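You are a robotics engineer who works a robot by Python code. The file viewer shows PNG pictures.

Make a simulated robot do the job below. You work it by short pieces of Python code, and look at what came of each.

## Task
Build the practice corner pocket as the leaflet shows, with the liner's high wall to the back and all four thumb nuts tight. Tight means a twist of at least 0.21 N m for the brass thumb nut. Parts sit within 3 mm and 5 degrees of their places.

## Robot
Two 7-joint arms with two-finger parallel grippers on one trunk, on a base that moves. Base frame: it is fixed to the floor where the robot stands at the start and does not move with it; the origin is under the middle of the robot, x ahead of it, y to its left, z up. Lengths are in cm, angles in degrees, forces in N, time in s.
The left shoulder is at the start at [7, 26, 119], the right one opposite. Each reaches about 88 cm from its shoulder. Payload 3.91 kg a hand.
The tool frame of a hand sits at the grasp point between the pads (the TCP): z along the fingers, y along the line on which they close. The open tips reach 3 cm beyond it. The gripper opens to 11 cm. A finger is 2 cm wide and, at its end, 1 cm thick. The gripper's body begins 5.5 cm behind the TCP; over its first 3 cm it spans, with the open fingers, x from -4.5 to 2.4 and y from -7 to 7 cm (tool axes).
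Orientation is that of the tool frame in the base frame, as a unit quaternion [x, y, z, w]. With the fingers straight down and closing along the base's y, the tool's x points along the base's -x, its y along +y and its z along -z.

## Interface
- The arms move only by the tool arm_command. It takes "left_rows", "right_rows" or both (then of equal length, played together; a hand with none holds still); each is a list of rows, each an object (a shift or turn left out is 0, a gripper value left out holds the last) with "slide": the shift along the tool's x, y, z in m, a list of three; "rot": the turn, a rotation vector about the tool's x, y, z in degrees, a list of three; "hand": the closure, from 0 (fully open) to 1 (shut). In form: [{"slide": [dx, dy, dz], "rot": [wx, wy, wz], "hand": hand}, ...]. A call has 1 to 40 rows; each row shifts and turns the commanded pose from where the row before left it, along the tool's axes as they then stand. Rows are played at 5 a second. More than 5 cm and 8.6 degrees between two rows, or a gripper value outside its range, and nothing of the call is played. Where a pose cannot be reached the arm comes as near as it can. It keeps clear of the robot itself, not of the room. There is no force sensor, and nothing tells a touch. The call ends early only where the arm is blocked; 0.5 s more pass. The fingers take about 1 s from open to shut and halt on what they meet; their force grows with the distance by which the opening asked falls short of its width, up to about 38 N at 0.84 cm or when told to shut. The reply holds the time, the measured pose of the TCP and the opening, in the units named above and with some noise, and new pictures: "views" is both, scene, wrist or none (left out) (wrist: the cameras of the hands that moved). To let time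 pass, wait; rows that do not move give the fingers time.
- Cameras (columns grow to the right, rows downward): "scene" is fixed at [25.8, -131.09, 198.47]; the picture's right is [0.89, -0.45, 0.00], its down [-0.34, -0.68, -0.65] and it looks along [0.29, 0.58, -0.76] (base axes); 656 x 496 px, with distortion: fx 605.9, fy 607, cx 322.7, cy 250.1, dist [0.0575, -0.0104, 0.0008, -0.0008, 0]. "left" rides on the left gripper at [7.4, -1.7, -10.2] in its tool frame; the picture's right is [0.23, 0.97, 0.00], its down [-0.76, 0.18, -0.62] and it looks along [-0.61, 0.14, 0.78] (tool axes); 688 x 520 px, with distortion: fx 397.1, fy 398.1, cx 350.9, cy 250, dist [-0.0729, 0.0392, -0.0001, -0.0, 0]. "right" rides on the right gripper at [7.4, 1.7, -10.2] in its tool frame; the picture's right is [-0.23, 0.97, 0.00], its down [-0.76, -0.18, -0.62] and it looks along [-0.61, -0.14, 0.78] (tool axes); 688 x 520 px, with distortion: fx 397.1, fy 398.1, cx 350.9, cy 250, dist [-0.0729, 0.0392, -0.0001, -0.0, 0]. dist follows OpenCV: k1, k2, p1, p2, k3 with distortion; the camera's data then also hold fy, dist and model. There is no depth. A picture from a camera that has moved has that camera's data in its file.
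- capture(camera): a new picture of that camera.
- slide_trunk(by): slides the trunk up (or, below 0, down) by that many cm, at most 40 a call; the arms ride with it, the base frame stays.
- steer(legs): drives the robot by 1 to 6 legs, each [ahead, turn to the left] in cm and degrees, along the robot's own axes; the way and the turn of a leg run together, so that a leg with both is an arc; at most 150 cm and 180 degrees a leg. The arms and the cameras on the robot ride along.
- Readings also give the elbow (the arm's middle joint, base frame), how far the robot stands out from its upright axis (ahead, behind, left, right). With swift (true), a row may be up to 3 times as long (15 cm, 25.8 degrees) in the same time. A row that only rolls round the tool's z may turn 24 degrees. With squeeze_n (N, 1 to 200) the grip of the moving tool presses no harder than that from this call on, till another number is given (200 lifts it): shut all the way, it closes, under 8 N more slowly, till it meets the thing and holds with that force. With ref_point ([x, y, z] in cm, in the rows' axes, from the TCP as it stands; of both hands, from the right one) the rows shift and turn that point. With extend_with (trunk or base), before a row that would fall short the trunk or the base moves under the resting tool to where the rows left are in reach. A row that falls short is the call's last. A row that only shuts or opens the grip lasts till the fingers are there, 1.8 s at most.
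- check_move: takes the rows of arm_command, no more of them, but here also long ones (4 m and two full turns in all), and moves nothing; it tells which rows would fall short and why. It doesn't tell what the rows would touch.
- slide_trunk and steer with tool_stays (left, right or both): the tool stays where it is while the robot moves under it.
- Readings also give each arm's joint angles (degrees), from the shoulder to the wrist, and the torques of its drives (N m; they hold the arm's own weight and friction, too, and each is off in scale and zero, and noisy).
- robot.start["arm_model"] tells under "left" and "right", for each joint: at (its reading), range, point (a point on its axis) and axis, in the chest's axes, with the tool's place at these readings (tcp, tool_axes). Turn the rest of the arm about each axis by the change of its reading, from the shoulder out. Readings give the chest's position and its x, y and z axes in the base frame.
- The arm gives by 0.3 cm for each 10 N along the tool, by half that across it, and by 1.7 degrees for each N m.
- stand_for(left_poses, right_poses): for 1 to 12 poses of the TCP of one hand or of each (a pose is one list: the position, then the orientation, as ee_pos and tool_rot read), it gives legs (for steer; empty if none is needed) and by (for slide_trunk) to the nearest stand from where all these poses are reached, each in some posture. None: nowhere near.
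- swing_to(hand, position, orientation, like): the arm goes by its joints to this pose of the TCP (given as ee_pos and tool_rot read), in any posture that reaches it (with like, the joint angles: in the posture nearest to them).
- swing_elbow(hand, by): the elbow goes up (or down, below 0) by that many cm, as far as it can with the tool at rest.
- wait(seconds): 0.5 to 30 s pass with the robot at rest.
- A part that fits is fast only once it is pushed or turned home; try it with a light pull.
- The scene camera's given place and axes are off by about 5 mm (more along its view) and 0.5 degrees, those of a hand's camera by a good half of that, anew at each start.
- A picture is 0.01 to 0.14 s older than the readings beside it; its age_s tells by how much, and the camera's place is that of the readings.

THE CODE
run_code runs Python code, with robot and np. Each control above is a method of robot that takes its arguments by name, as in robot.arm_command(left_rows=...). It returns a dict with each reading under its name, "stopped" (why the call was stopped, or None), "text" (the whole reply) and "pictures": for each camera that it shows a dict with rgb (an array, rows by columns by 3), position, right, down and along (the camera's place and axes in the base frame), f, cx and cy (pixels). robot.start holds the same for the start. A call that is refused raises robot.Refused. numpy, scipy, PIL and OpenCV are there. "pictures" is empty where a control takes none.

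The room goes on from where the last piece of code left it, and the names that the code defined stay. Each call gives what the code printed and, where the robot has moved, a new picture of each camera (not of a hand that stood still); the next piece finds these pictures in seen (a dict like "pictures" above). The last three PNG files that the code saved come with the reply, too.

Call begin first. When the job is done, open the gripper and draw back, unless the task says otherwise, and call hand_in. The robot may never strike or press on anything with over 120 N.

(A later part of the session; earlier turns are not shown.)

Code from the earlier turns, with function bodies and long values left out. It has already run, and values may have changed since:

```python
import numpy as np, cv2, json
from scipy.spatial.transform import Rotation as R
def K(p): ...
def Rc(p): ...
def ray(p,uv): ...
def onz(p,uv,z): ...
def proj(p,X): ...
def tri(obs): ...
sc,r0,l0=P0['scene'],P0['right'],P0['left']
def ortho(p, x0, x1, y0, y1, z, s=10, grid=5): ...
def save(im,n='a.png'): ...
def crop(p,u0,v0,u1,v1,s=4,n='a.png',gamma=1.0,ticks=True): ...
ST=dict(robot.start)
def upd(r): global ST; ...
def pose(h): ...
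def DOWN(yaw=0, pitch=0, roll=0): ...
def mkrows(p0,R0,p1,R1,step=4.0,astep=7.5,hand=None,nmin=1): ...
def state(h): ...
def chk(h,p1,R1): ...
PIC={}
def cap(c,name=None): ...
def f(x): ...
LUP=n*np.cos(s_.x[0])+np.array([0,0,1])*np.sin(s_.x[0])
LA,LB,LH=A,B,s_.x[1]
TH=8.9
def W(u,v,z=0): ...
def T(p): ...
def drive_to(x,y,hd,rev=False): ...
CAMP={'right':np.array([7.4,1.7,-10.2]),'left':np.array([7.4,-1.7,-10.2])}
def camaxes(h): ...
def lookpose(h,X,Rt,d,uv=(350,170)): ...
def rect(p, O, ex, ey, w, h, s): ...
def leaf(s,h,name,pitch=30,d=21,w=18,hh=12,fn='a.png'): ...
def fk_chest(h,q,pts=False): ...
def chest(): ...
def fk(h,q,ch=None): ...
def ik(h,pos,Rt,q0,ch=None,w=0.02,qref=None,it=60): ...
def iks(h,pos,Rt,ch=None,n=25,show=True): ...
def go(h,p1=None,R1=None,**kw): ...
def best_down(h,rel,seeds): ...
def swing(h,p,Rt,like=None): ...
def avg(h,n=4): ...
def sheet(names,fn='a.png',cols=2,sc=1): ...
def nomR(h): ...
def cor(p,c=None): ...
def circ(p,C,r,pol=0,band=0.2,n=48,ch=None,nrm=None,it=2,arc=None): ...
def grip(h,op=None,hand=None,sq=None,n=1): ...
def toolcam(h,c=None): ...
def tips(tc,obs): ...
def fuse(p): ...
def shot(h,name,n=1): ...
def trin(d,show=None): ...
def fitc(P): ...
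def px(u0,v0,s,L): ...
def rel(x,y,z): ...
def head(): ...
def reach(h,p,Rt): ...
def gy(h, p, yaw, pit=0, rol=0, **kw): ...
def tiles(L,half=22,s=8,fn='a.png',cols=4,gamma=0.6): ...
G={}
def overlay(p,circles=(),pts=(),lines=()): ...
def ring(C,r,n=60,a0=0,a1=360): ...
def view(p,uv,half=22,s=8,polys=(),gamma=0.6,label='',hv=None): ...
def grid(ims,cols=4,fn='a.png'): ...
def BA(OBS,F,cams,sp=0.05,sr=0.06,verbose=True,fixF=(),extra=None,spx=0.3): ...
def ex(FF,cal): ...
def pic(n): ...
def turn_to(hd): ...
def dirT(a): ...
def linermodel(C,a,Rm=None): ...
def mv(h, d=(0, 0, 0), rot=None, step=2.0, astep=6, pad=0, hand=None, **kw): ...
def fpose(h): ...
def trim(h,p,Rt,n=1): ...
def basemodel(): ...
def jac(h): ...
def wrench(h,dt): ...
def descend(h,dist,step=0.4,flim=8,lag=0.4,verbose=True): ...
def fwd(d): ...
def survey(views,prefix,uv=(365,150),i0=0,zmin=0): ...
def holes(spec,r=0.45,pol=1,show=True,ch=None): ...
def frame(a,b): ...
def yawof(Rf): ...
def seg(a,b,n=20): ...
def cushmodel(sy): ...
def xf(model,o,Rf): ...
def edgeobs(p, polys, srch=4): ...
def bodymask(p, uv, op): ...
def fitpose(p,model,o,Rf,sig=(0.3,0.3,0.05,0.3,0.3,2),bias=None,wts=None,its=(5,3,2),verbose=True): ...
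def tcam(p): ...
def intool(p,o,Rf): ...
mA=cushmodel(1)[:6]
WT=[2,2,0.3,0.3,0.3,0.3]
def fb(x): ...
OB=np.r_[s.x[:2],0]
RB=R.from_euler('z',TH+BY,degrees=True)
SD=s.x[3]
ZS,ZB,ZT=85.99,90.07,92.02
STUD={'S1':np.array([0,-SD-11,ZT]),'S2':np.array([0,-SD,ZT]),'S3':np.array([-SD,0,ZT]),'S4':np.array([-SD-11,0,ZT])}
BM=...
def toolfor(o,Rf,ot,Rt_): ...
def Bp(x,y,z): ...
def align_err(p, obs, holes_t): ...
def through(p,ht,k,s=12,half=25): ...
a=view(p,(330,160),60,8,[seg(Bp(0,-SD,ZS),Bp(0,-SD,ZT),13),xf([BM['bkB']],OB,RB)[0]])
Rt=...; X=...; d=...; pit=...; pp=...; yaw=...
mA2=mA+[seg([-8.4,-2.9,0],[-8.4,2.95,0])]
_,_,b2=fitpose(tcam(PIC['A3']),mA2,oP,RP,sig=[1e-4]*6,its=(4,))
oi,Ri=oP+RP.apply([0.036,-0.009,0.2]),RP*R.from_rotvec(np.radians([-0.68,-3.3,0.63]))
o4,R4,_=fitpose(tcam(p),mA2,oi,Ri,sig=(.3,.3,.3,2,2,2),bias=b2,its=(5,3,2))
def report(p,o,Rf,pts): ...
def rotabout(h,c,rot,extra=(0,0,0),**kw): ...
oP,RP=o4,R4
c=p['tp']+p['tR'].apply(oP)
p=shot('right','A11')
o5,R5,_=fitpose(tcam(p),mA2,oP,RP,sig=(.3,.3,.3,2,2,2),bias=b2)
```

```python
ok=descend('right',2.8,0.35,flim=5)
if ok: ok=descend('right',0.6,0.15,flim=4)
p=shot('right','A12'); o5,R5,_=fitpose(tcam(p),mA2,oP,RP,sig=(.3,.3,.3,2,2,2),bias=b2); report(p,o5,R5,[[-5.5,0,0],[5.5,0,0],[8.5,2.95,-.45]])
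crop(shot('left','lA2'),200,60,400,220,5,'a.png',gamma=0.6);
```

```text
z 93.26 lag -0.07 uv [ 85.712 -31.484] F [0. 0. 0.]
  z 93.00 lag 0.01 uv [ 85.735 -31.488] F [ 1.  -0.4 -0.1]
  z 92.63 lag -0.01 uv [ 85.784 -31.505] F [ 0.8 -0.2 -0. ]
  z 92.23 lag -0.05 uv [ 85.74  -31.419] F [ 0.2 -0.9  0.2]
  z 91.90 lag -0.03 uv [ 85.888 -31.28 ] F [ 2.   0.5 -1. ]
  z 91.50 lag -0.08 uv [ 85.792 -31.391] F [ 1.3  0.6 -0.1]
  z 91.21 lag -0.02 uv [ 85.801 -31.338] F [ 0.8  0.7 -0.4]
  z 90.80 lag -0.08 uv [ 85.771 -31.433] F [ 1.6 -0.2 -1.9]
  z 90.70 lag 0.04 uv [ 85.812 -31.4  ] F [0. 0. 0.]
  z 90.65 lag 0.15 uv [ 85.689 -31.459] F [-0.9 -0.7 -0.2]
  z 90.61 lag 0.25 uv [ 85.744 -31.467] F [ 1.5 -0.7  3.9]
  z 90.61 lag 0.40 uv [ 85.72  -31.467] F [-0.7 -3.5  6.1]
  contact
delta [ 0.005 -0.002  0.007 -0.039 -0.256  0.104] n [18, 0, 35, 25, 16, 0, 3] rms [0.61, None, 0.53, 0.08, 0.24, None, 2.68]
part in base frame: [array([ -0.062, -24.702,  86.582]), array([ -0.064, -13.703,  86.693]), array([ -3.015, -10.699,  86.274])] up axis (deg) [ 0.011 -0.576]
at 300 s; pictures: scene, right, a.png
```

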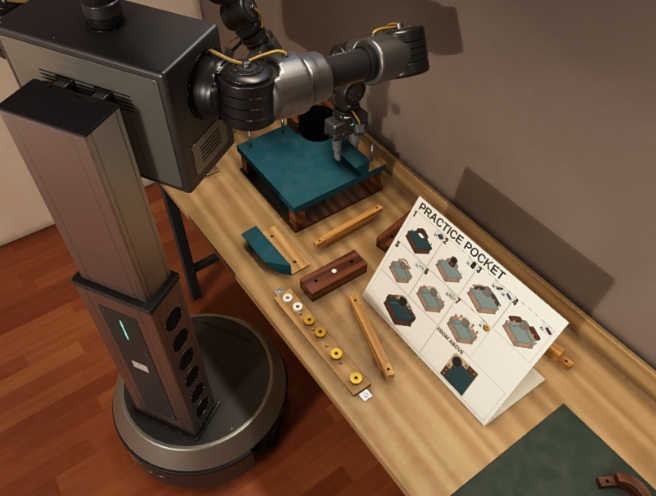

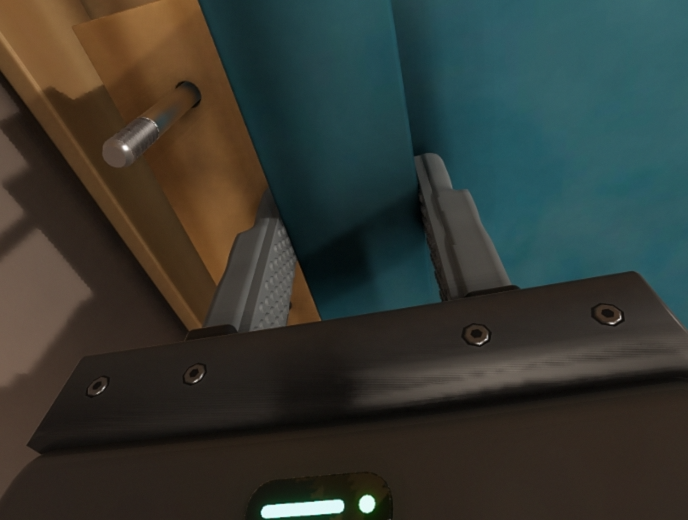

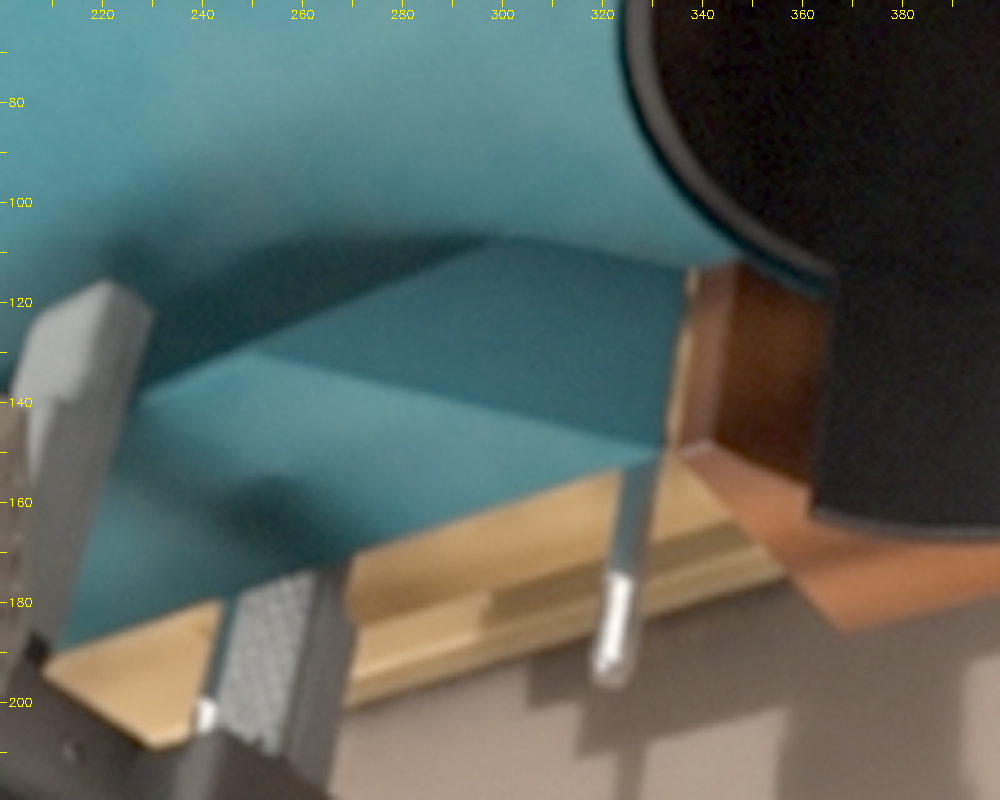

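```python
mv('right',[0,0,0.25]); grip('right',6.5); mv('right',[0,0,12],step=3)
def parkleft():
    gy('left',W(65,10,114),-100,0); go('left',rel(36,36,117),DOWN(head()+180))
parkleft(); state('left')
gy('right',rel(48,-24,103),90); fwd(-14)
oB_,RB_=frame('Bs','Bp'); psi=(yawof(RB_)+180)%360; Rg=DOWN(TH+psi); gp=oB_+RB_.apply([0.5,-5.26,4.1]); print(T(gp),psi,reach('right',gp,Rg),reach('right',gp+[0,0,12],Rg))
gy('right',gp+[0,0,14],psi,hand=1-7/11); go('right',gp+[0,0,6],Rg); trim('right',gp+[0,0,6],Rg)
def cushmodel(sy):
    return [ring([-5.5,0,0],0.45,24),ring([5.5,0,0],0.45,24),seg([-8.4,-2.9*sy,0],[8.4,-2.9*sy,0],60),seg([-8.4,2.95*sy,3.6],[8.4,2.95*sy,3.6],60),seg([-8.4,7.57*sy,3.2],[3.3,7.57*sy,3.2],50),seg([3.3,7.57*sy,3.2],[8.4,2.95*sy,3.6],30),seg([-8.5,-2.9*sy,0],[-8.5,2.95*sy,0]),seg([8.5,-2.9*sy,0],[8.5,2.95*sy,0])]
mB=cushmodel(-1)
p=shot('right','B0'); save(view(p,(344,170),344,2,xf(mB,oB_,RB_),hv=170)); state('right')
```

```text
left t 307.2 pos [ 38.08  22.88 116.95] yaw -140.85 z-axis [ 0.002 -0.006 -1.   ] open 11.01 J [129.5, 58.7, -121.7, 139.7, -76.8, 15.0, -12.9] elb [16.14, 32.21, 147.62]
base [ 16.084 -39.362] 30.0
[ 52.136 -42.531  80.589] 90.28543967911652 (array([  54.,   32., -108.,  113.,  -66.,  -42.,  107.]), np.float64(0.0), 18) (array([  79.,   25., -122.,  135.,  -69.,  -33.,  137.]), np.float64(0.0), 9)
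trim [ 0.182 -0.055  0.057] [-0.01   0.107 -0.068]
right t 313.6 pos [ 58.07 -33.83  86.66] yaw 99.24 z-axis [ 0.001  0.002 -1.   ] open 6.96 J [71.1, 26.9, -123.2, 124.6, -62.9, -37.1, 123.6] elb [78.23, -43.39, 122.18]
at 314 s; pictures: scene, right, left, a.png
```

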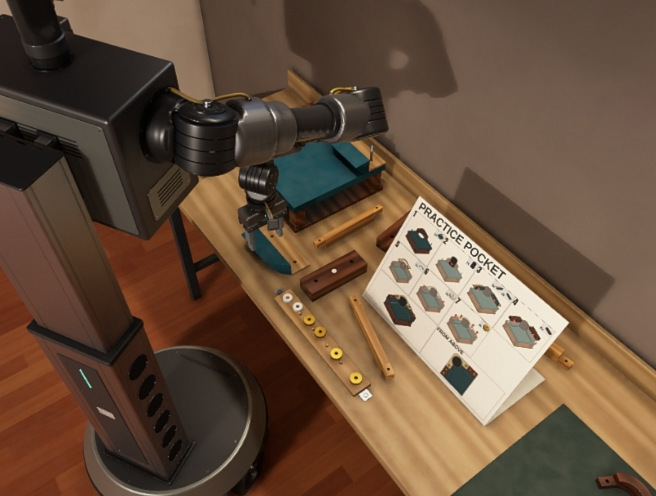

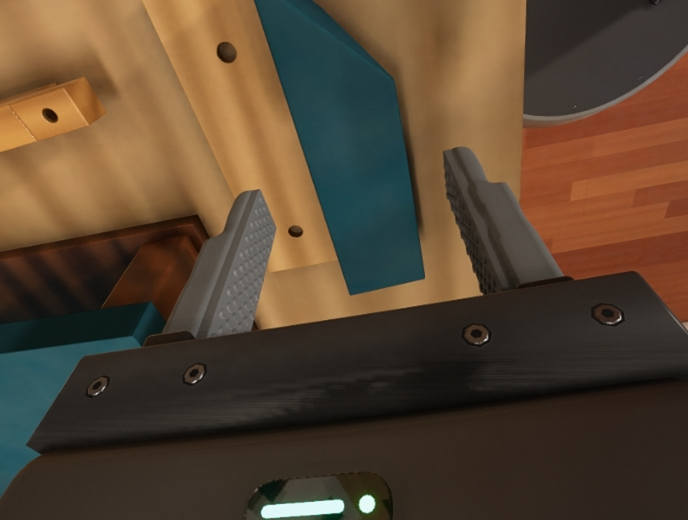

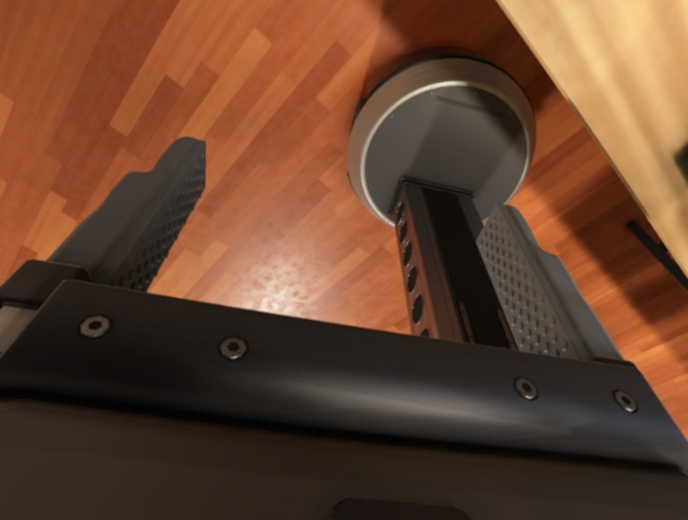

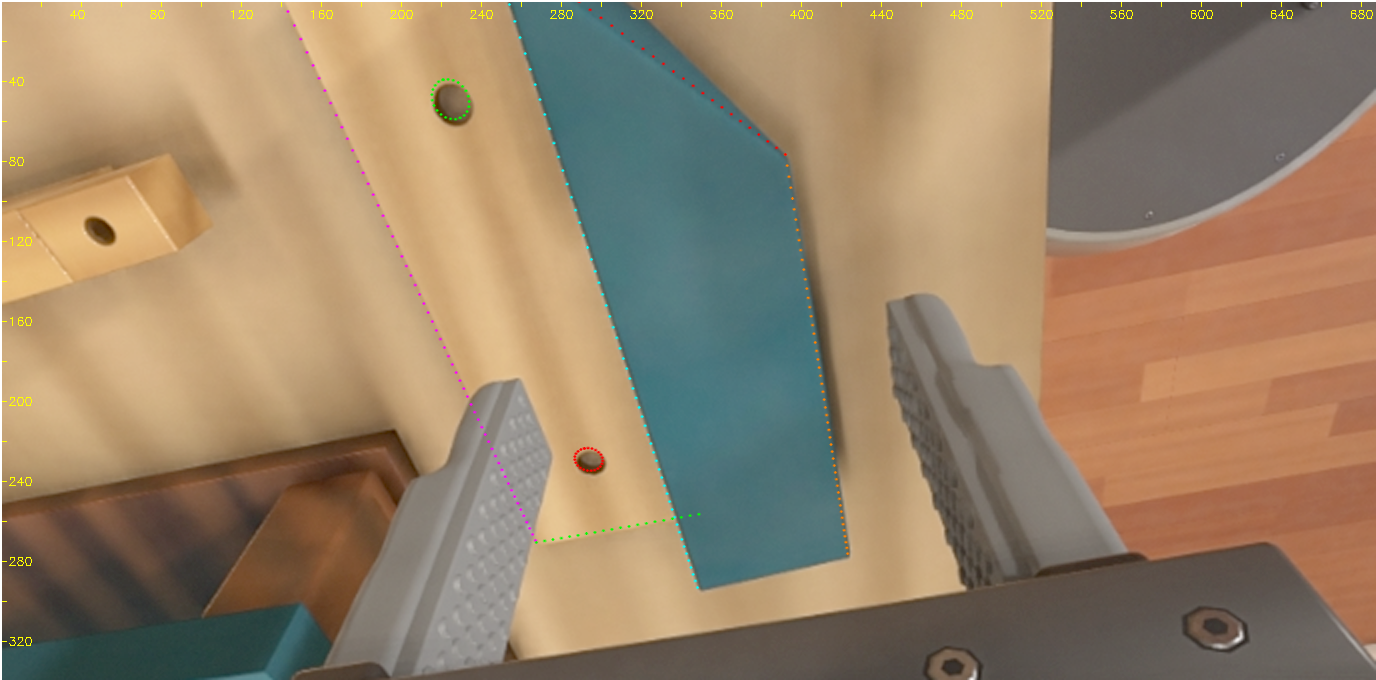

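```python
def pick(name,model,o,Rf,wts,down=6,lift=3):
    mv('right',[0,0,-down]); p=shot('right',name+'1')
    o0,R0_=intool(p,o,Rf); o1,R1_,bias=fitpose(tcam(p),model,o0,R0_,sig=(0.06,0.06,0.04,0.1,0.1,0.15),wts=wts)
    grip('right',hand=1); state('right')
    mv('right',[0,0,lift],step=1); p=shot('right',name+'3'); o3,R3_,_=fitpose(tcam(p),model,o1,R1_,sig=(.3,.3,.1,1,1,2),bias=bias)
    save(view(tcam(p),(344,170),344,2,xf(model,o3,R3_),hv=170),'c.png')
    return o3,R3_,bias
mB=cushmodel(-1)[:6]
oP,RP,bias=pick('B',mB,oB_,RB_,WT)
go('right',W(52,-42,92),step=3); go('right',W(56,-38,103),step=3); gy('right',W(58,-28,103),179); fwd(12)
Rgoal=RB; ogoal=Bp(-SD-5.5,0,93.1)
tp,Rt=toolfor(ogoal+RB.apply([0,-4.5,0]),Rgoal,oP,RP); print(T(tp),reach('right',tp,Rt),reach('right',tp+W(0,4.5,-6.6),Rt))
go('right',tp+[0,0,4],Rt); go('right',tp,Rt,step=2); trim('right',tp,Rt)
p=shot('right','B4'); fitpose(tcam(p),mB,oP,RP,sig=(.3,.3,.1,1,1,2),bias=bias)
save(view(p,(344,170),344,2,xf(BM.values(),OB,RB),hv=170)); grid([view(p,proj(p,Bp(*STUD[k]))[0],20,10,[xf([BM[k]],OB,RB)[0]],label=k) for k in('S3','S4')],2,'b.png'); print([proj(p,Bp(*STUD[k]))[0] for k in('S3','S4')])
```

```text
delta [-0.035 -0.159  0.131 -0.01  -0.027  0.057] n [24, 24, 27, 40, 30, 27] rms [0.11, 0.73, 0.69, 0.4, 0.27, 0.47]
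right t 316.6 pos [ 57.96 -34.04  80.64] yaw 99.24 z-axis [ 0.001  0.002 -1.   ] open 4.65 J [64.1, 27.3, -124.1, 114.0, -54.3, -38.9, 111.1] elb [77.0, -44.78, 118.06]
delta [-0.003 -0.002 -0.001  0.077  0.074  0.013] n [0, 24, 27, 26, 3, 27] rms [None, 0.14, 0.37, 0.05, 0.19, 0.18]
base [ 26.708 -33.374] 30.6
[ 72.615 -21.129  97.207] (array([  89.,   16., -114.,  104.,  -66.,   -6.,   28.]), np.float64(0.0), 18) (array([  79.,    9., -112.,   86.,  -66.,   -9.,   18.]), np.float64(0.0), 18)
trim [-0.149 -0.139 -0.033] [-0.257 -0.169 -0.14 ]
delta [-0.009  0.001  0.019  0.108  0.244  0.077] n [0, 24, 27, 26, 4, 27] rms [None, 0.2, 0.61, 0.13, 0.24, 0.19]
[array([ 89.546, 107.175]), array([207.954, 296.123])]
at 328 s; pictures: scene, right, left, c.png, a.png, b.png
```

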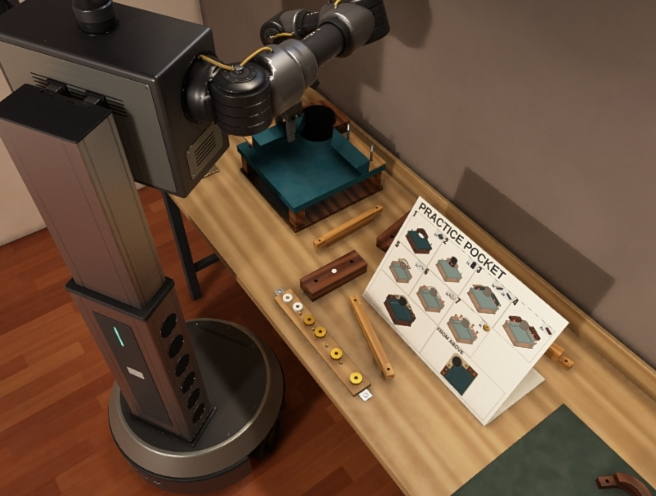

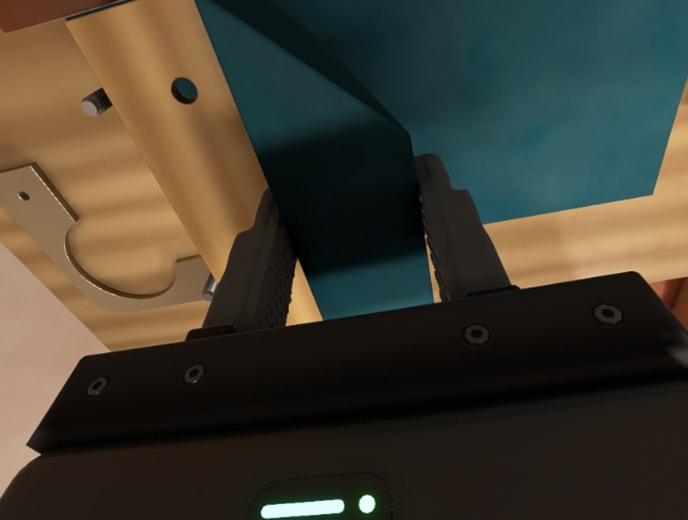

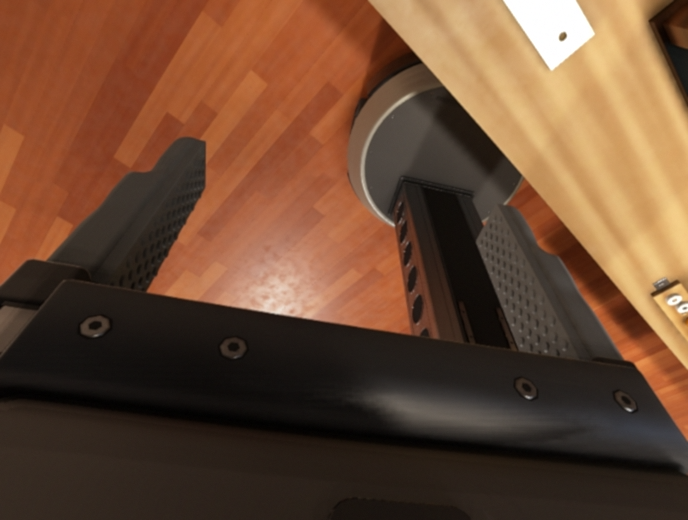

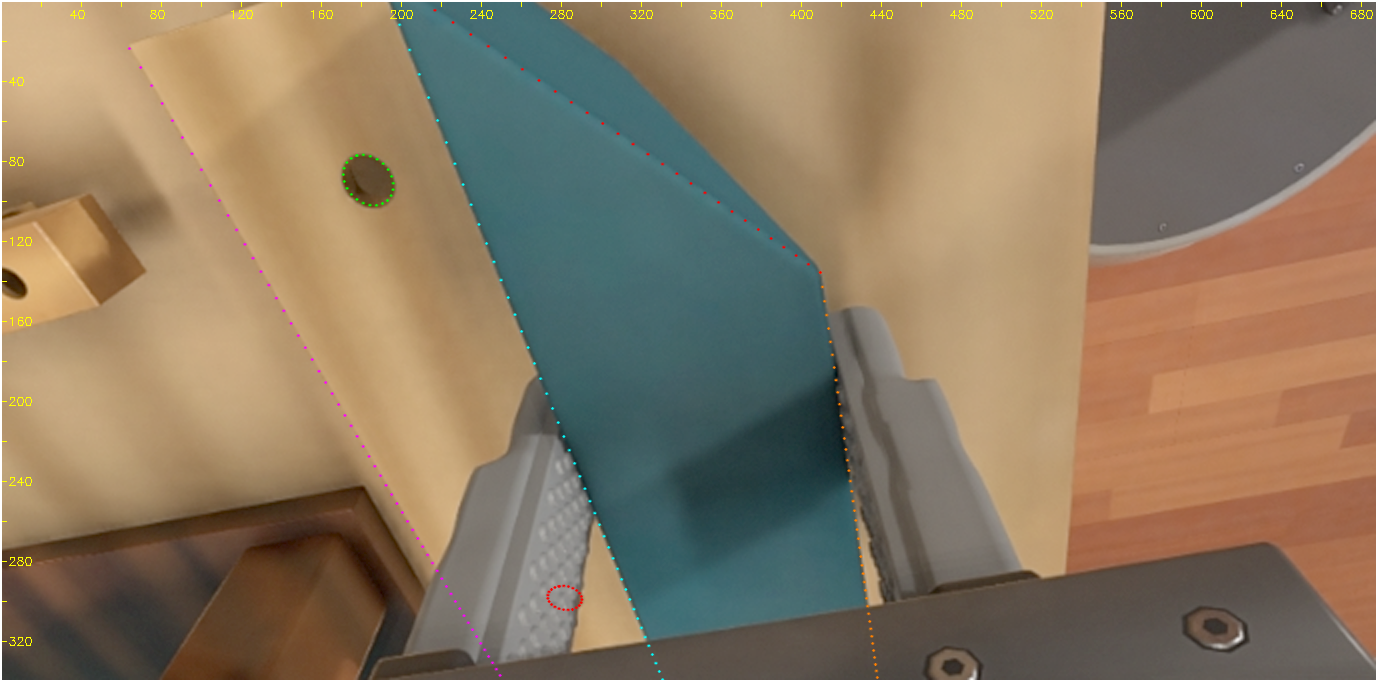

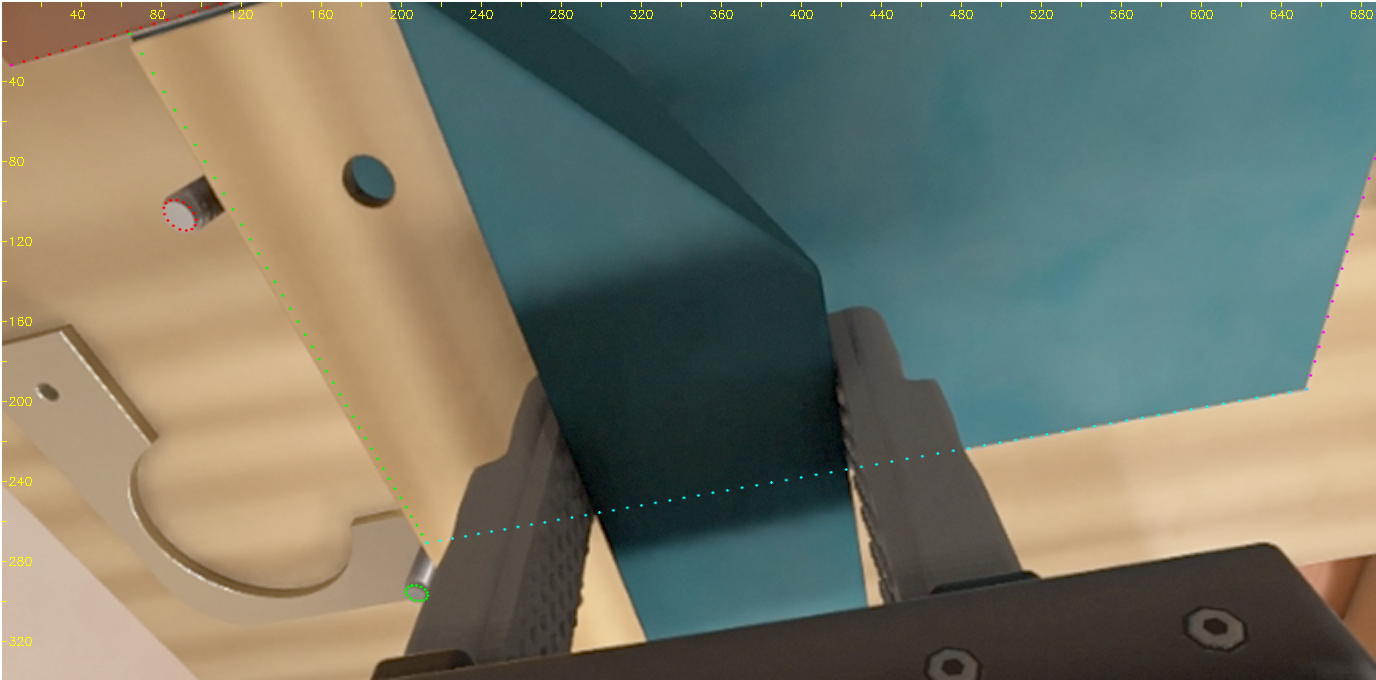

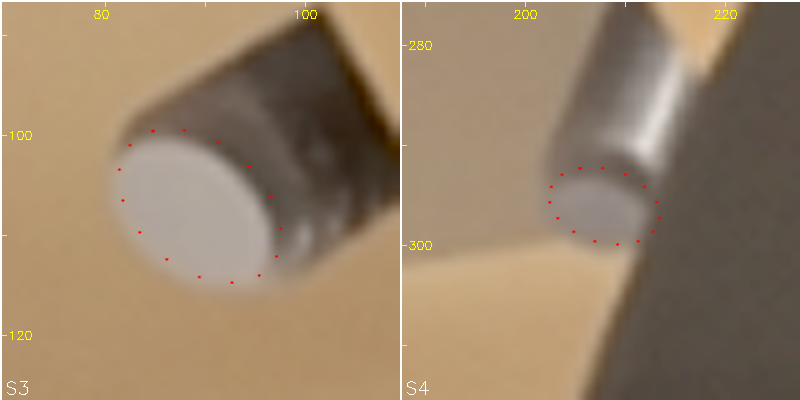

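```python
HT=[oP+RP.apply([5.5,0,0]),oP+RP.apply([-5.5,0,0])]
d,rot=align_err(p,{'S3':(88.8,107.9),'S4':(207.5,296.9)},HT); report(p,oP,RP,[[5.5,0,0],[-5.5,0,0]])
mv('right',d+RB.apply([-0.03,0,0]),rot,step=1.5,pad=1); p=shot('right','B5'); a=through(p,HT[0],'S3'); report(p,oP,RP,[[5.5,0,0],[-5.5,0,0]])
ok=descend('right',1.4,0.2,flim=4)
p=shot('right','B6'); grid([a,through(p,HT[0],'S3')],2); report(p,oP,RP,[[5.5,0,0],[-5.5,0,0]])
```

```text
stud meas - model [array([-0.018,  0.048]), array([-0.052,  0.055])] hole z [93.014 93.061] shift [0.107 4.598 0.   ] turn -0.13
part in base frame: [array([-13.692,  -4.54 ,  93.014]), array([-24.692,  -4.559,  93.061])] up axis (deg) [ 0.247 -0.245]
hole - stud (readings) [-0.191 -0.019  0.956]
part in base frame: [array([-13.799,  -0.022,  92.976]), array([-24.799,  -0.053,  92.986])] up axis (deg) [0.055 0.009]
  z 96.94 lag 0.05 uv [ 72.617 -16.676] F [0. 0. 0.]
  z 96.70 lag 0.01 uv [ 72.518 -16.611] F [ 0.1  2.2 -1.4]
  z 96.49 lag 0.01 uv [ 72.597 -16.616] F [ 0.7 -1.   1.3]
  z 96.31 lag 0.02 uv [ 72.582 -16.746] F [1.  0.7 0.5]
  z 96.19 lag 0.10 uv [ 72.622 -16.65 ] F [ 1.8 -1.1  0.7]
  z 95.91 lag 0.03 uv [ 72.634 -16.712] F [1.  0.9 0.6]
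  z 95.59 lag -0.10 uv [ 72.548 -16.682] F [0.2 0.  0.3]
hole - stud (readings) [-0.153 -0.035 -0.534]
part in base frame: [array([-13.761,  -0.037,  91.486]), array([-24.761,  -0.067,  91.504])] up axis (deg) [0.092 0.001]
at 334 s; pictures: scene, right, a.png
```

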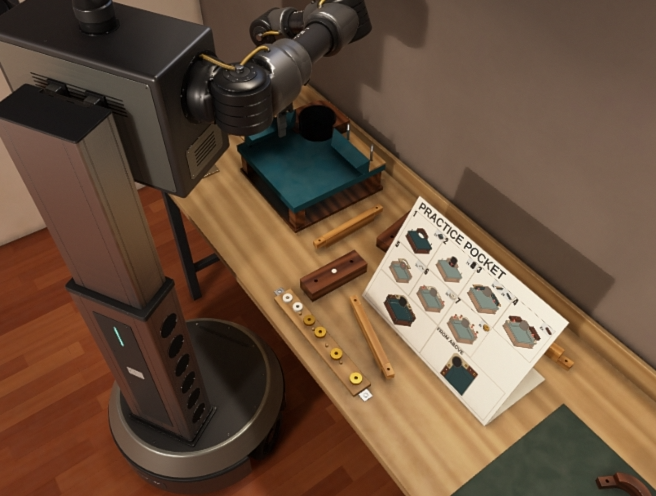

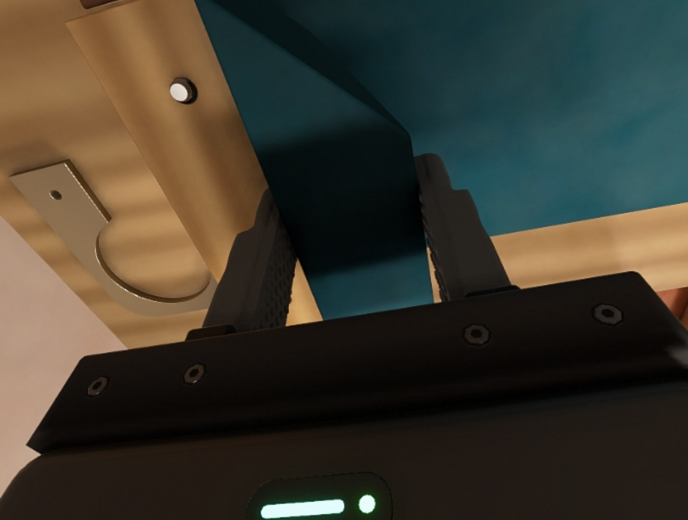

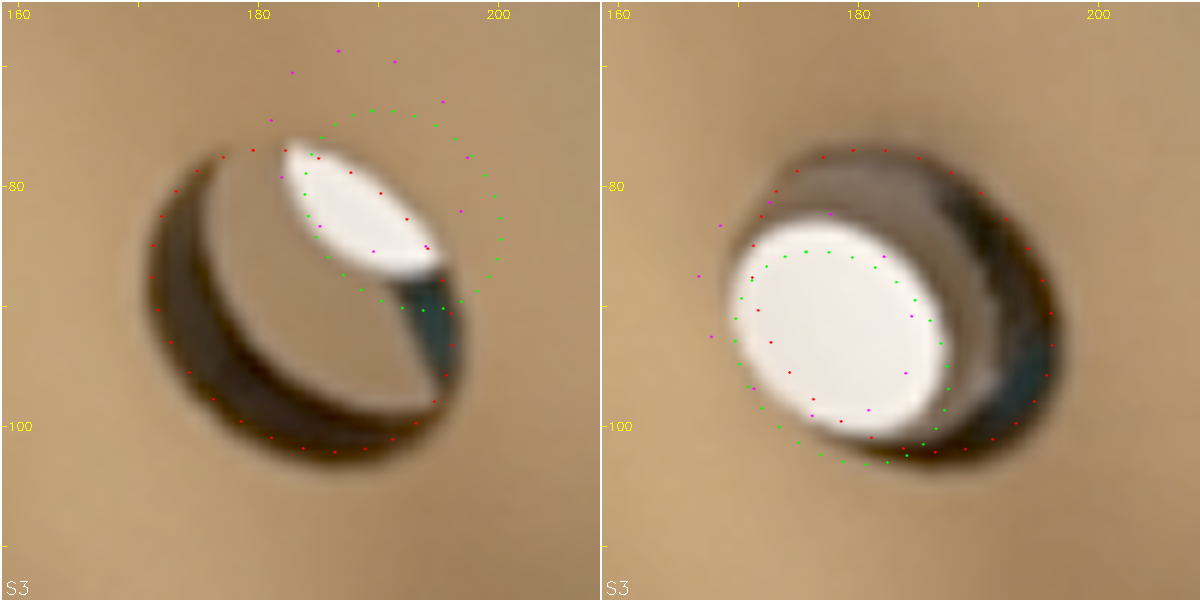

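```python
ok=descend('right',1.6,0.2,flim=4)
if ok: ok=descend('right',3.0,0.5,flim=5)
if ok: ok=descend('right',0.75,0.15,flim=4)
p=shot('right','B7'); o5,R5,_=fitpose(tcam(p),mB,oP,RP,sig=(.3,.3,.3,2,2,2),bias=bias); report(p,o5,R5,[[5.5,0,0],[-5.5,0,0]])
```

```text
z 95.51 lag 0.11 uv [ 72.516 -16.556] F [0. 0. 0.]
  z 95.32 lag 0.12 uv [ 72.66  -16.652] F [-0.6 -0.   0.2]
  z 95.04 lag 0.04 uv [ 72.674 -16.657] F [-1.  -0.3  0.8]
  z 94.89 lag 0.09 uv [ 72.688 -16.685] F [-0.9  0.2  0. ]
  z 94.76 lag 0.16 uv [ 72.693 -16.642] F [-1.9 -0.8  0.1]
  z 94.52 lag 0.12 uv [ 72.662 -16.69 ] F [-1.8 -0.7  0.8]
  z 94.37 lag 0.17 uv [ 72.582 -16.643] F [-1.   0.4 -0.1]
  z 94.09 lag 0.09 uv [ 72.58  -16.627] F [-0.8  0.5  0.1]
  z 93.59 lag -0.00 uv [ 72.651 -16.724] F [0. 0. 0.]
  z 93.07 lag -0.03 uv [ 72.698 -16.611] F [0.5 0.9 0.1]
  z 92.65 lag 0.06 uv [ 72.697 -16.696] F [0.  0.9 1.2]
  z 92.06 lag -0.03 uv [ 72.589 -16.619] F [ 1.4  0.1 -0. ]
  z 91.49 lag -0.10 uv [ 72.646 -16.614] F [ 1.4 -1.5  0.3]
  z 91.14 lag 0.05 uv [ 72.579 -16.586] F [1.6 2.4 0.6]
  z 90.93 lag -0.06 uv [ 72.667 -16.659] F [0. 0. 0.]
  z 90.82 lag -0.03 uv [ 72.672 -16.554] F [ 0.9  0.5 -0.7]
  z 90.62 lag -0.07 uv [ 72.568 -16.606] F [ 0.1 -0.4  0.6]
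  z 90.62 lag 0.07 uv [ 72.557 -16.557] F [ 2.3 -0.1  1.5]
  z 90.64 lag 0.25 uv [ 72.588 -16.642] F [1.9 0.9 7. ]
  contact
delta [ 0.023  0.002  0.026  0.147 -0.149 -0.063] n [0, 18, 24, 26, 3, 27] rms [None, 0.71, 0.61, 0.14, 0.82, 0.25]
part in base frame: [array([-13.679,  -0.011,  86.595]), array([-24.679,   0.01 ,  86.563])] up axis (deg) [-0.165 -0.345]
at 345 s; pictures: scene, right
```

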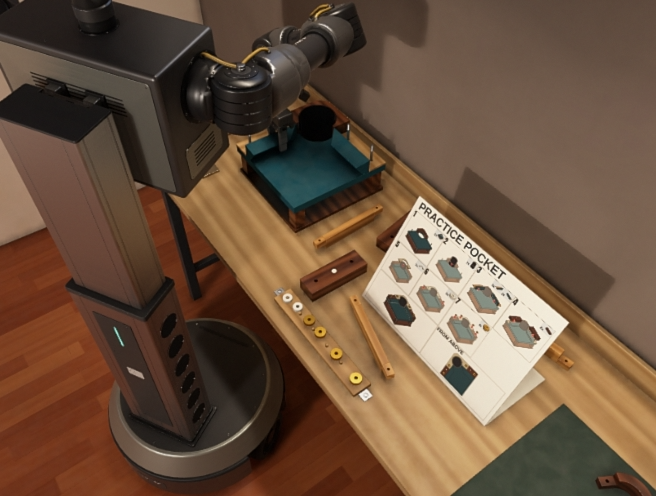

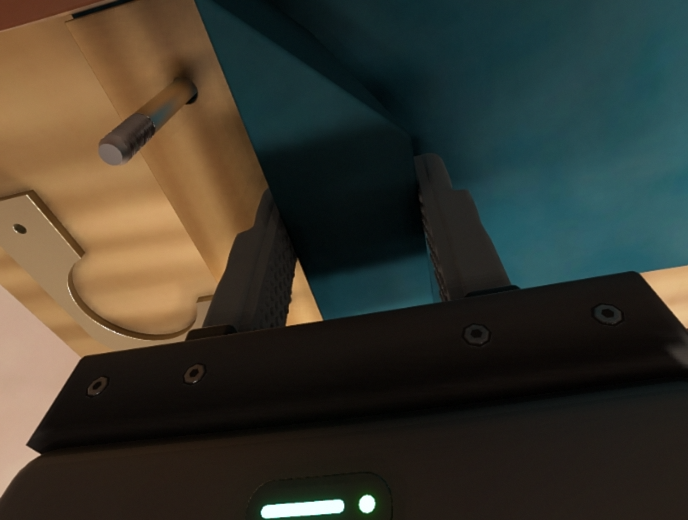

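```python
mv('right',[0,0,0.25]); grip('right',6.5); mv('right',[0,0,12],step=3); grip('right',11)
ns=survey([((80,-22,88),180,-12,36),((80,-22,88),100,0,34)],'st',zmin=100)
gy('right',rel(45,-22,110),150); turn_to(8)
ns+=survey([((84,-56,79.5),180,-10,34),((84,-56,79.5),120,0,36),((84,-56,79.5),235,0,36),((62.5,-58,79.5),180,-10,30)],'ra',zmin=95)
sheet(ns)
```

```text
[ 82.59  -22.425 111.585] (array([ 111.,   20., -119.,  106.,  -69.,    3.,   24.]), np.float64(0.0), 15)
[ 80.846 -28.566 108.713] (array([ 107.,   31., -117.,  110.,  -68.,    7.,   98.]), np.float64(0.0), 16)
base [ 26.192 -33.698] 7.700000000000001
[ 86.915 -56.307 101.047] (array([  92.,   38., -110.,   94.,  -67.,   -9.,  -27.]), np.float64(0.0), 17)
[ 87.35  -62.653 102.031] (array([  96.,   41., -115.,   84.,  -69.,    6.,   21.]), np.float64(0.0), 15)
[ 88.614 -50.152 102.031] (array([  96.,   24., -115.,   79.,  -68.,    9.,  -82.]), np.float64(0.0), 16)
[ 64.423 -58.071  97.179] (array([  87.,   43., -121.,  139.,  -71.,  -36.,   10.]), np.float64(0.0), 5)
at 370 s; pictures: scene, right, left, a.png
```

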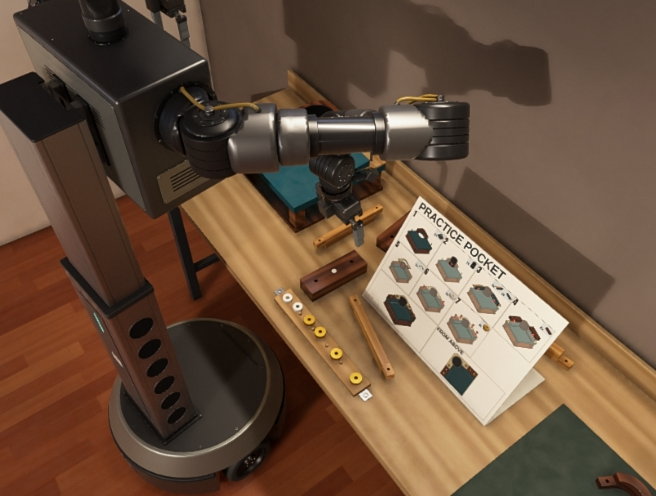

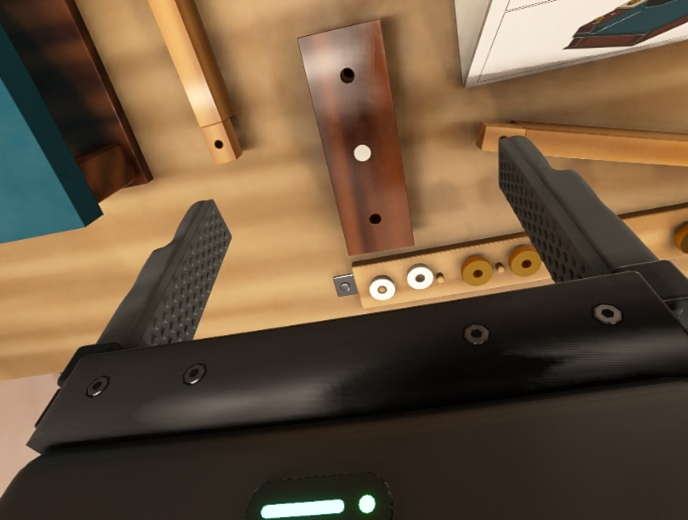

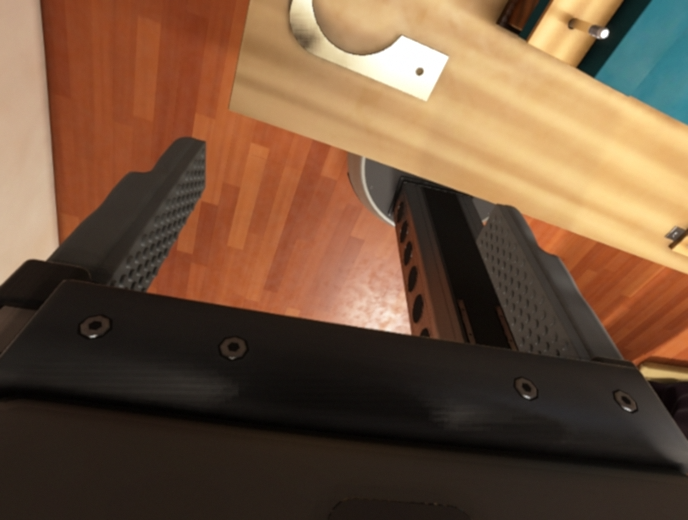

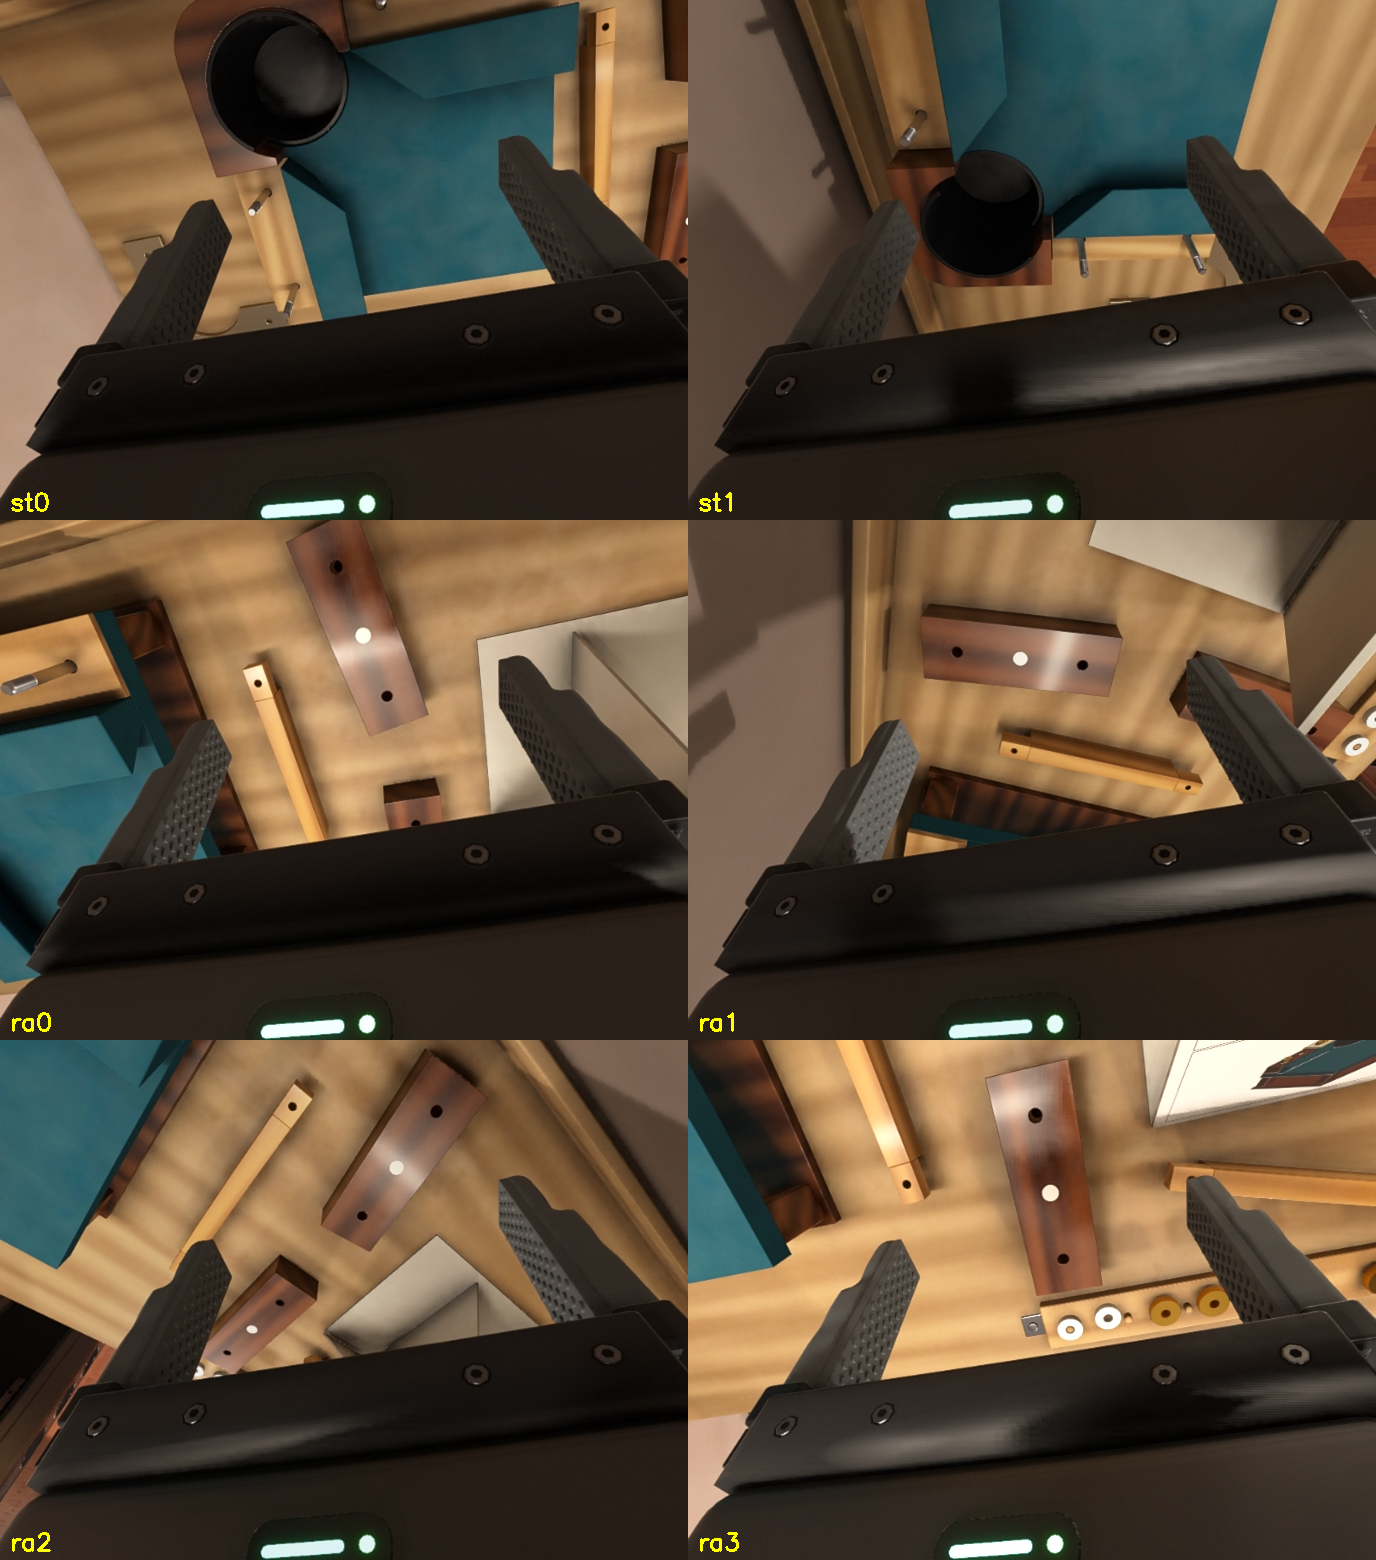

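```python
def scshift(a,b,box):
    u0,v0,u1,v1=box; f=lambda p:cv2.cvtColor(p['rgb'][v0:v1,u0:u1],cv2.COLOR_RGB2GRAY).astype('f4')
    return np.round(cv2.phaseCorrelate(f(a),f(b),cv2.createHanningWindow((u1-u0,v1-v0),cv2.CV_32F))[0],2)
s1=cap('scene'); print('leaflet shift px',scshift(sc,s1,(385,230,445,330)),scshift(sc,s1,(440,260,550,400)))
# leaflet as points (table frame)
g1,g2=np.meshgrid(np.linspace(0,1,43),np.linspace(0,1,31))
LP=LA+(LB-LA)*g1.reshape(-1,1)+LUP*LH*g2.reshape(-1,1)
bk=onz(cor(PIC['ra0']),(477,119),76); print('leaflet back corner',T(bk),'top',T(LA+LUP*LH))
top=LA+LUP*LH; LP=np.r_[LP,top+(LB-LA)*g1.reshape(-1,1)+(bk-top)*g2.reshape(-1,1)]
def clearance(p,Rt,op=11,pts=None):
    Q=Rt.inv().apply((LP if pts is None else pts)-p); d=[]
    for lo,hi in(([-1.3,-op/2-2,-5.5],[1.3,op/2+2,3.1]),([-4.5,-7,-8.5],[2.4,7,-5.5]),([-5,-5,-25],[5,5,-8.5]),([2,-1.5,-14],[10.5,5,-7.5])):
        d.append(np.linalg.norm(np.maximum(np.maximum(np.array(lo)-Q,Q-np.array(hi)),0),axis=1).min())
    return np.round(d,1)
print('ra1 clearance',clearance(PIC['ra1']['tp'],PIC['ra1']['tR']))
OR=holes({'r2a':{'ra0':(387,176),'ra1':(395,145),'ra2':(362.5,176)},'r2b':{'ra0':(336,47),'ra1':(269.5,132),'ra2':(436,71)}})
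_,FF,dv=BA(OR,G,[],extra=lambda F,c:np.array([F[k][2]-79.47 for k in('r2a','r2b')])/0.03)
G['r2a'],G['r2b']=FF['r2a'],FF['r2b']
o2,R2=frame('r2a','r2b'); o1,R1=frame('h1','h2'); print(T(o2),yawof(R2),np.linalg.norm(G['r2a']-G['r2b']))
def railmodel(w=2.87,l=8.5): return [ring([-5.5,0,0],0.45,24),ring([5.5,0,0],0.45,24),ring([0,0,0],0.61,24),seg([-l,w,0],[l,w,0],60),seg([-l,-w,0],[l,-w,0],60),seg([-l,-w,0],[-l,w,0]),seg([l,-w,0],[l,w,0])]
for n,o,Rf in(('ra0',o2,R2),('ra1',o2,R2),('ra2',o2,R2),('ra3',o1,R1),('cR8',o1,R1),('cR1',o1,R1)):
    p=cor(PIC[n]); m=railmodel(); oo,RR,_=fitpose(p,m[:3],o,Rf,sig=(.1,.1,.03,.05,.05,.3),verbose=False); polys=xf(m[3:],oo,RR); E=edgeobs(p,polys,4); row=[]
    for e,P,ax in zip(E,polys,(1,1,0,0)):
        ok=e[2]&~bodymask(p,proj(p,P),11)
        if ok.sum()>6: row.append(round(float(np.median([RR.inv().apply(onz(p,uv,oo[2])-oo)[ax] for uv in e[0][ok]])),2))
    print(n,row)
for o,Rf in((o1,R1),(o2,R2)):
    for a in(0,180): print(a,clearance(o+[0,0,1.9],DOWN(TH+yawof(Rf)+a),8),clearance(o+[0,0,12],DOWN(TH+yawof(Rf)+a),8),reach('right',o+[0,0,1.9],DOWN(TH+yawof(Rf)+a)))
```

```text
leaflet shift px [ 0.03 -0.02] [0.01 0.01]
leaflet back corner [ 84.333 -66.205  76.   ] top [ 80.375 -65.976 101.719]
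ra1 clearance [0.  5.7 9.1 8.6]
r2a ra0 r 0.43 q 1.00 [386.533 175.801]
r2a ra1 r 0.42 q 1.00 [394.114 144.745]
r2a ra2 r 0.43 q 1.00 [361.75  175.487]
r2b ra0 r 0.47 q 0.83 [335.386  46.673]
r2b ra1 r 0.44 q 1.00 [268.739 131.642]
r2b ra2 r 0.46 q 1.00 [436.036  71.049]
rms px 0.08421454745333752 view sd [0.007 0.013 0.009 0.01  0.005 0.005]
r2a [ 81.861 -57.406  79.468] [0.042 0.041 0.028]
r2b [ 92.689 -55.428  79.471] [0.038 0.04  0.028]
[ 87.275 -56.417  79.47 ] 10.353248961346567 11.00661957073494
ra0 [2.77, -2.8, -8.52, 8.51]
ra1 [2.8, -2.8, -8.5, 8.5]
ra2 [2.79, -2.75, -8.47, 8.57]
ra3 [2.83, -2.81, -8.48, 8.46]
cR8 [2.76, -2.82, -8.47]
cR1 [2.81, -2.81, -8.52, 8.49]
0 [ 3.7  4.5  6.2 12.9] [ 8.2  9.4 10.8 17.3] (array([  81.,   29., -147.,  115.,  -30.,  -30., -172.]), np.float64(11.77), 0)
180 [3.7 6.3 6.2 3.1] [ 8.2 11.2 10.8  5.9] (array([  55.,   46., -102.,  113.,  -63.,  -37.,  -21.]), np.float64(0.0), 21)
0 [4.8 4.2 4.  6.2] [5.8 5.5 4.6 6.4] (array([ 64.,  27., -92.,  55., -65., -11., 113.]), np.float64(0.0), 19)
180 [4.8 2.5 4.  9.3] [ 5.8  3.5  4.6 10.5] (array([ 66.,  26., -97.,  56., -63.,  -8., -64.]), np.float64(0.0), 21)
at 370 s; pictures: none, as the robot has not moved
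```

```python
def armclear(h,q=None,pts=None):
    p,M,P=fk(h,ST[h+'_joint angles'] if q is None else q); pts=LP if pts is None else pts; out=[]
    for a,b in((P[3],P[4]),(P[4],P[5]),(P[5],P[6])):
        t=np.clip((pts-a)@(b-a)/((b-a)@(b-a)),0,1); out.append(np.linalg.norm(pts-a-t[:,None]*(b-a),axis=1).min())
    return np.round(out,1)
mR=railmodel(2.8); WR=[2,2,2,.4,.4,.4,.4]
psi=(yawof(R1)+180)%360; Rg=DOWN(TH+psi); gp=o1+[0,0,1.8]; print(psi,T(gp))
go('right',gp+[0,0,6],Rg,hand=1-8/11); trim('right',gp+[0,0,6],Rg); print(armclear('right'))
p=shot('right','R0'); oo,RR,_=fitpose(p,mR,o1,R1,sig=(.1,.1,.03,.05,.05,.3),wts=WR); mv('right',(oo-o1)*[1,1,0])
oP,RP,bias=pick('R',mR,o1,R1,WR); print(oP,np.degrees((R.from_quat([1,0,0,0]).inv()*RP).as_rotvec()))
```

```text
179.2357944484174 [ 62.567 -57.79   81.271]
trim [ 0.052 -0.234  0.148] [-0.262 -0.225  0.06 ]
[19.4 19.3 17.2]
delta [-0.002 -0.031  0.172  0.003 -0.03   0.083] n [24, 24, 24, 54, 49, 20, 0] rms [0.18, 0.88, 0.55, 0.48, 0.41, 0.39, None]
delta [ 0.092 -0.011  0.094 -0.002 -0.273 -0.027] n [8, 24, 24, 44, 40, 0, 0] rms [0.12, 1.07, 0.58, 0.66, 0.71, None, None]
right t 375.5 pos [ 70.77 -47.43  81.34] yaw -171.62 z-axis [ 0.004 -0.002 -1.   ] open 5.58 J [67.2, 40.8, -124.1, 112.5, -48.1, -33.5, -17.4] elb [78.2, -66.08, 121.39]
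delta [-0.011 -0.057  0.024 -0.446 -0.264 -0.071] n [8, 24, 24, 32, 24, 0, 0] rms [0.2, 0.18, 0.13, 0.66, 0.7, None, None]
[-0.069  0.01   1.725] [-0.414 -0.32  -0.097]
at 377 s; pictures: scene, right, c.png
```

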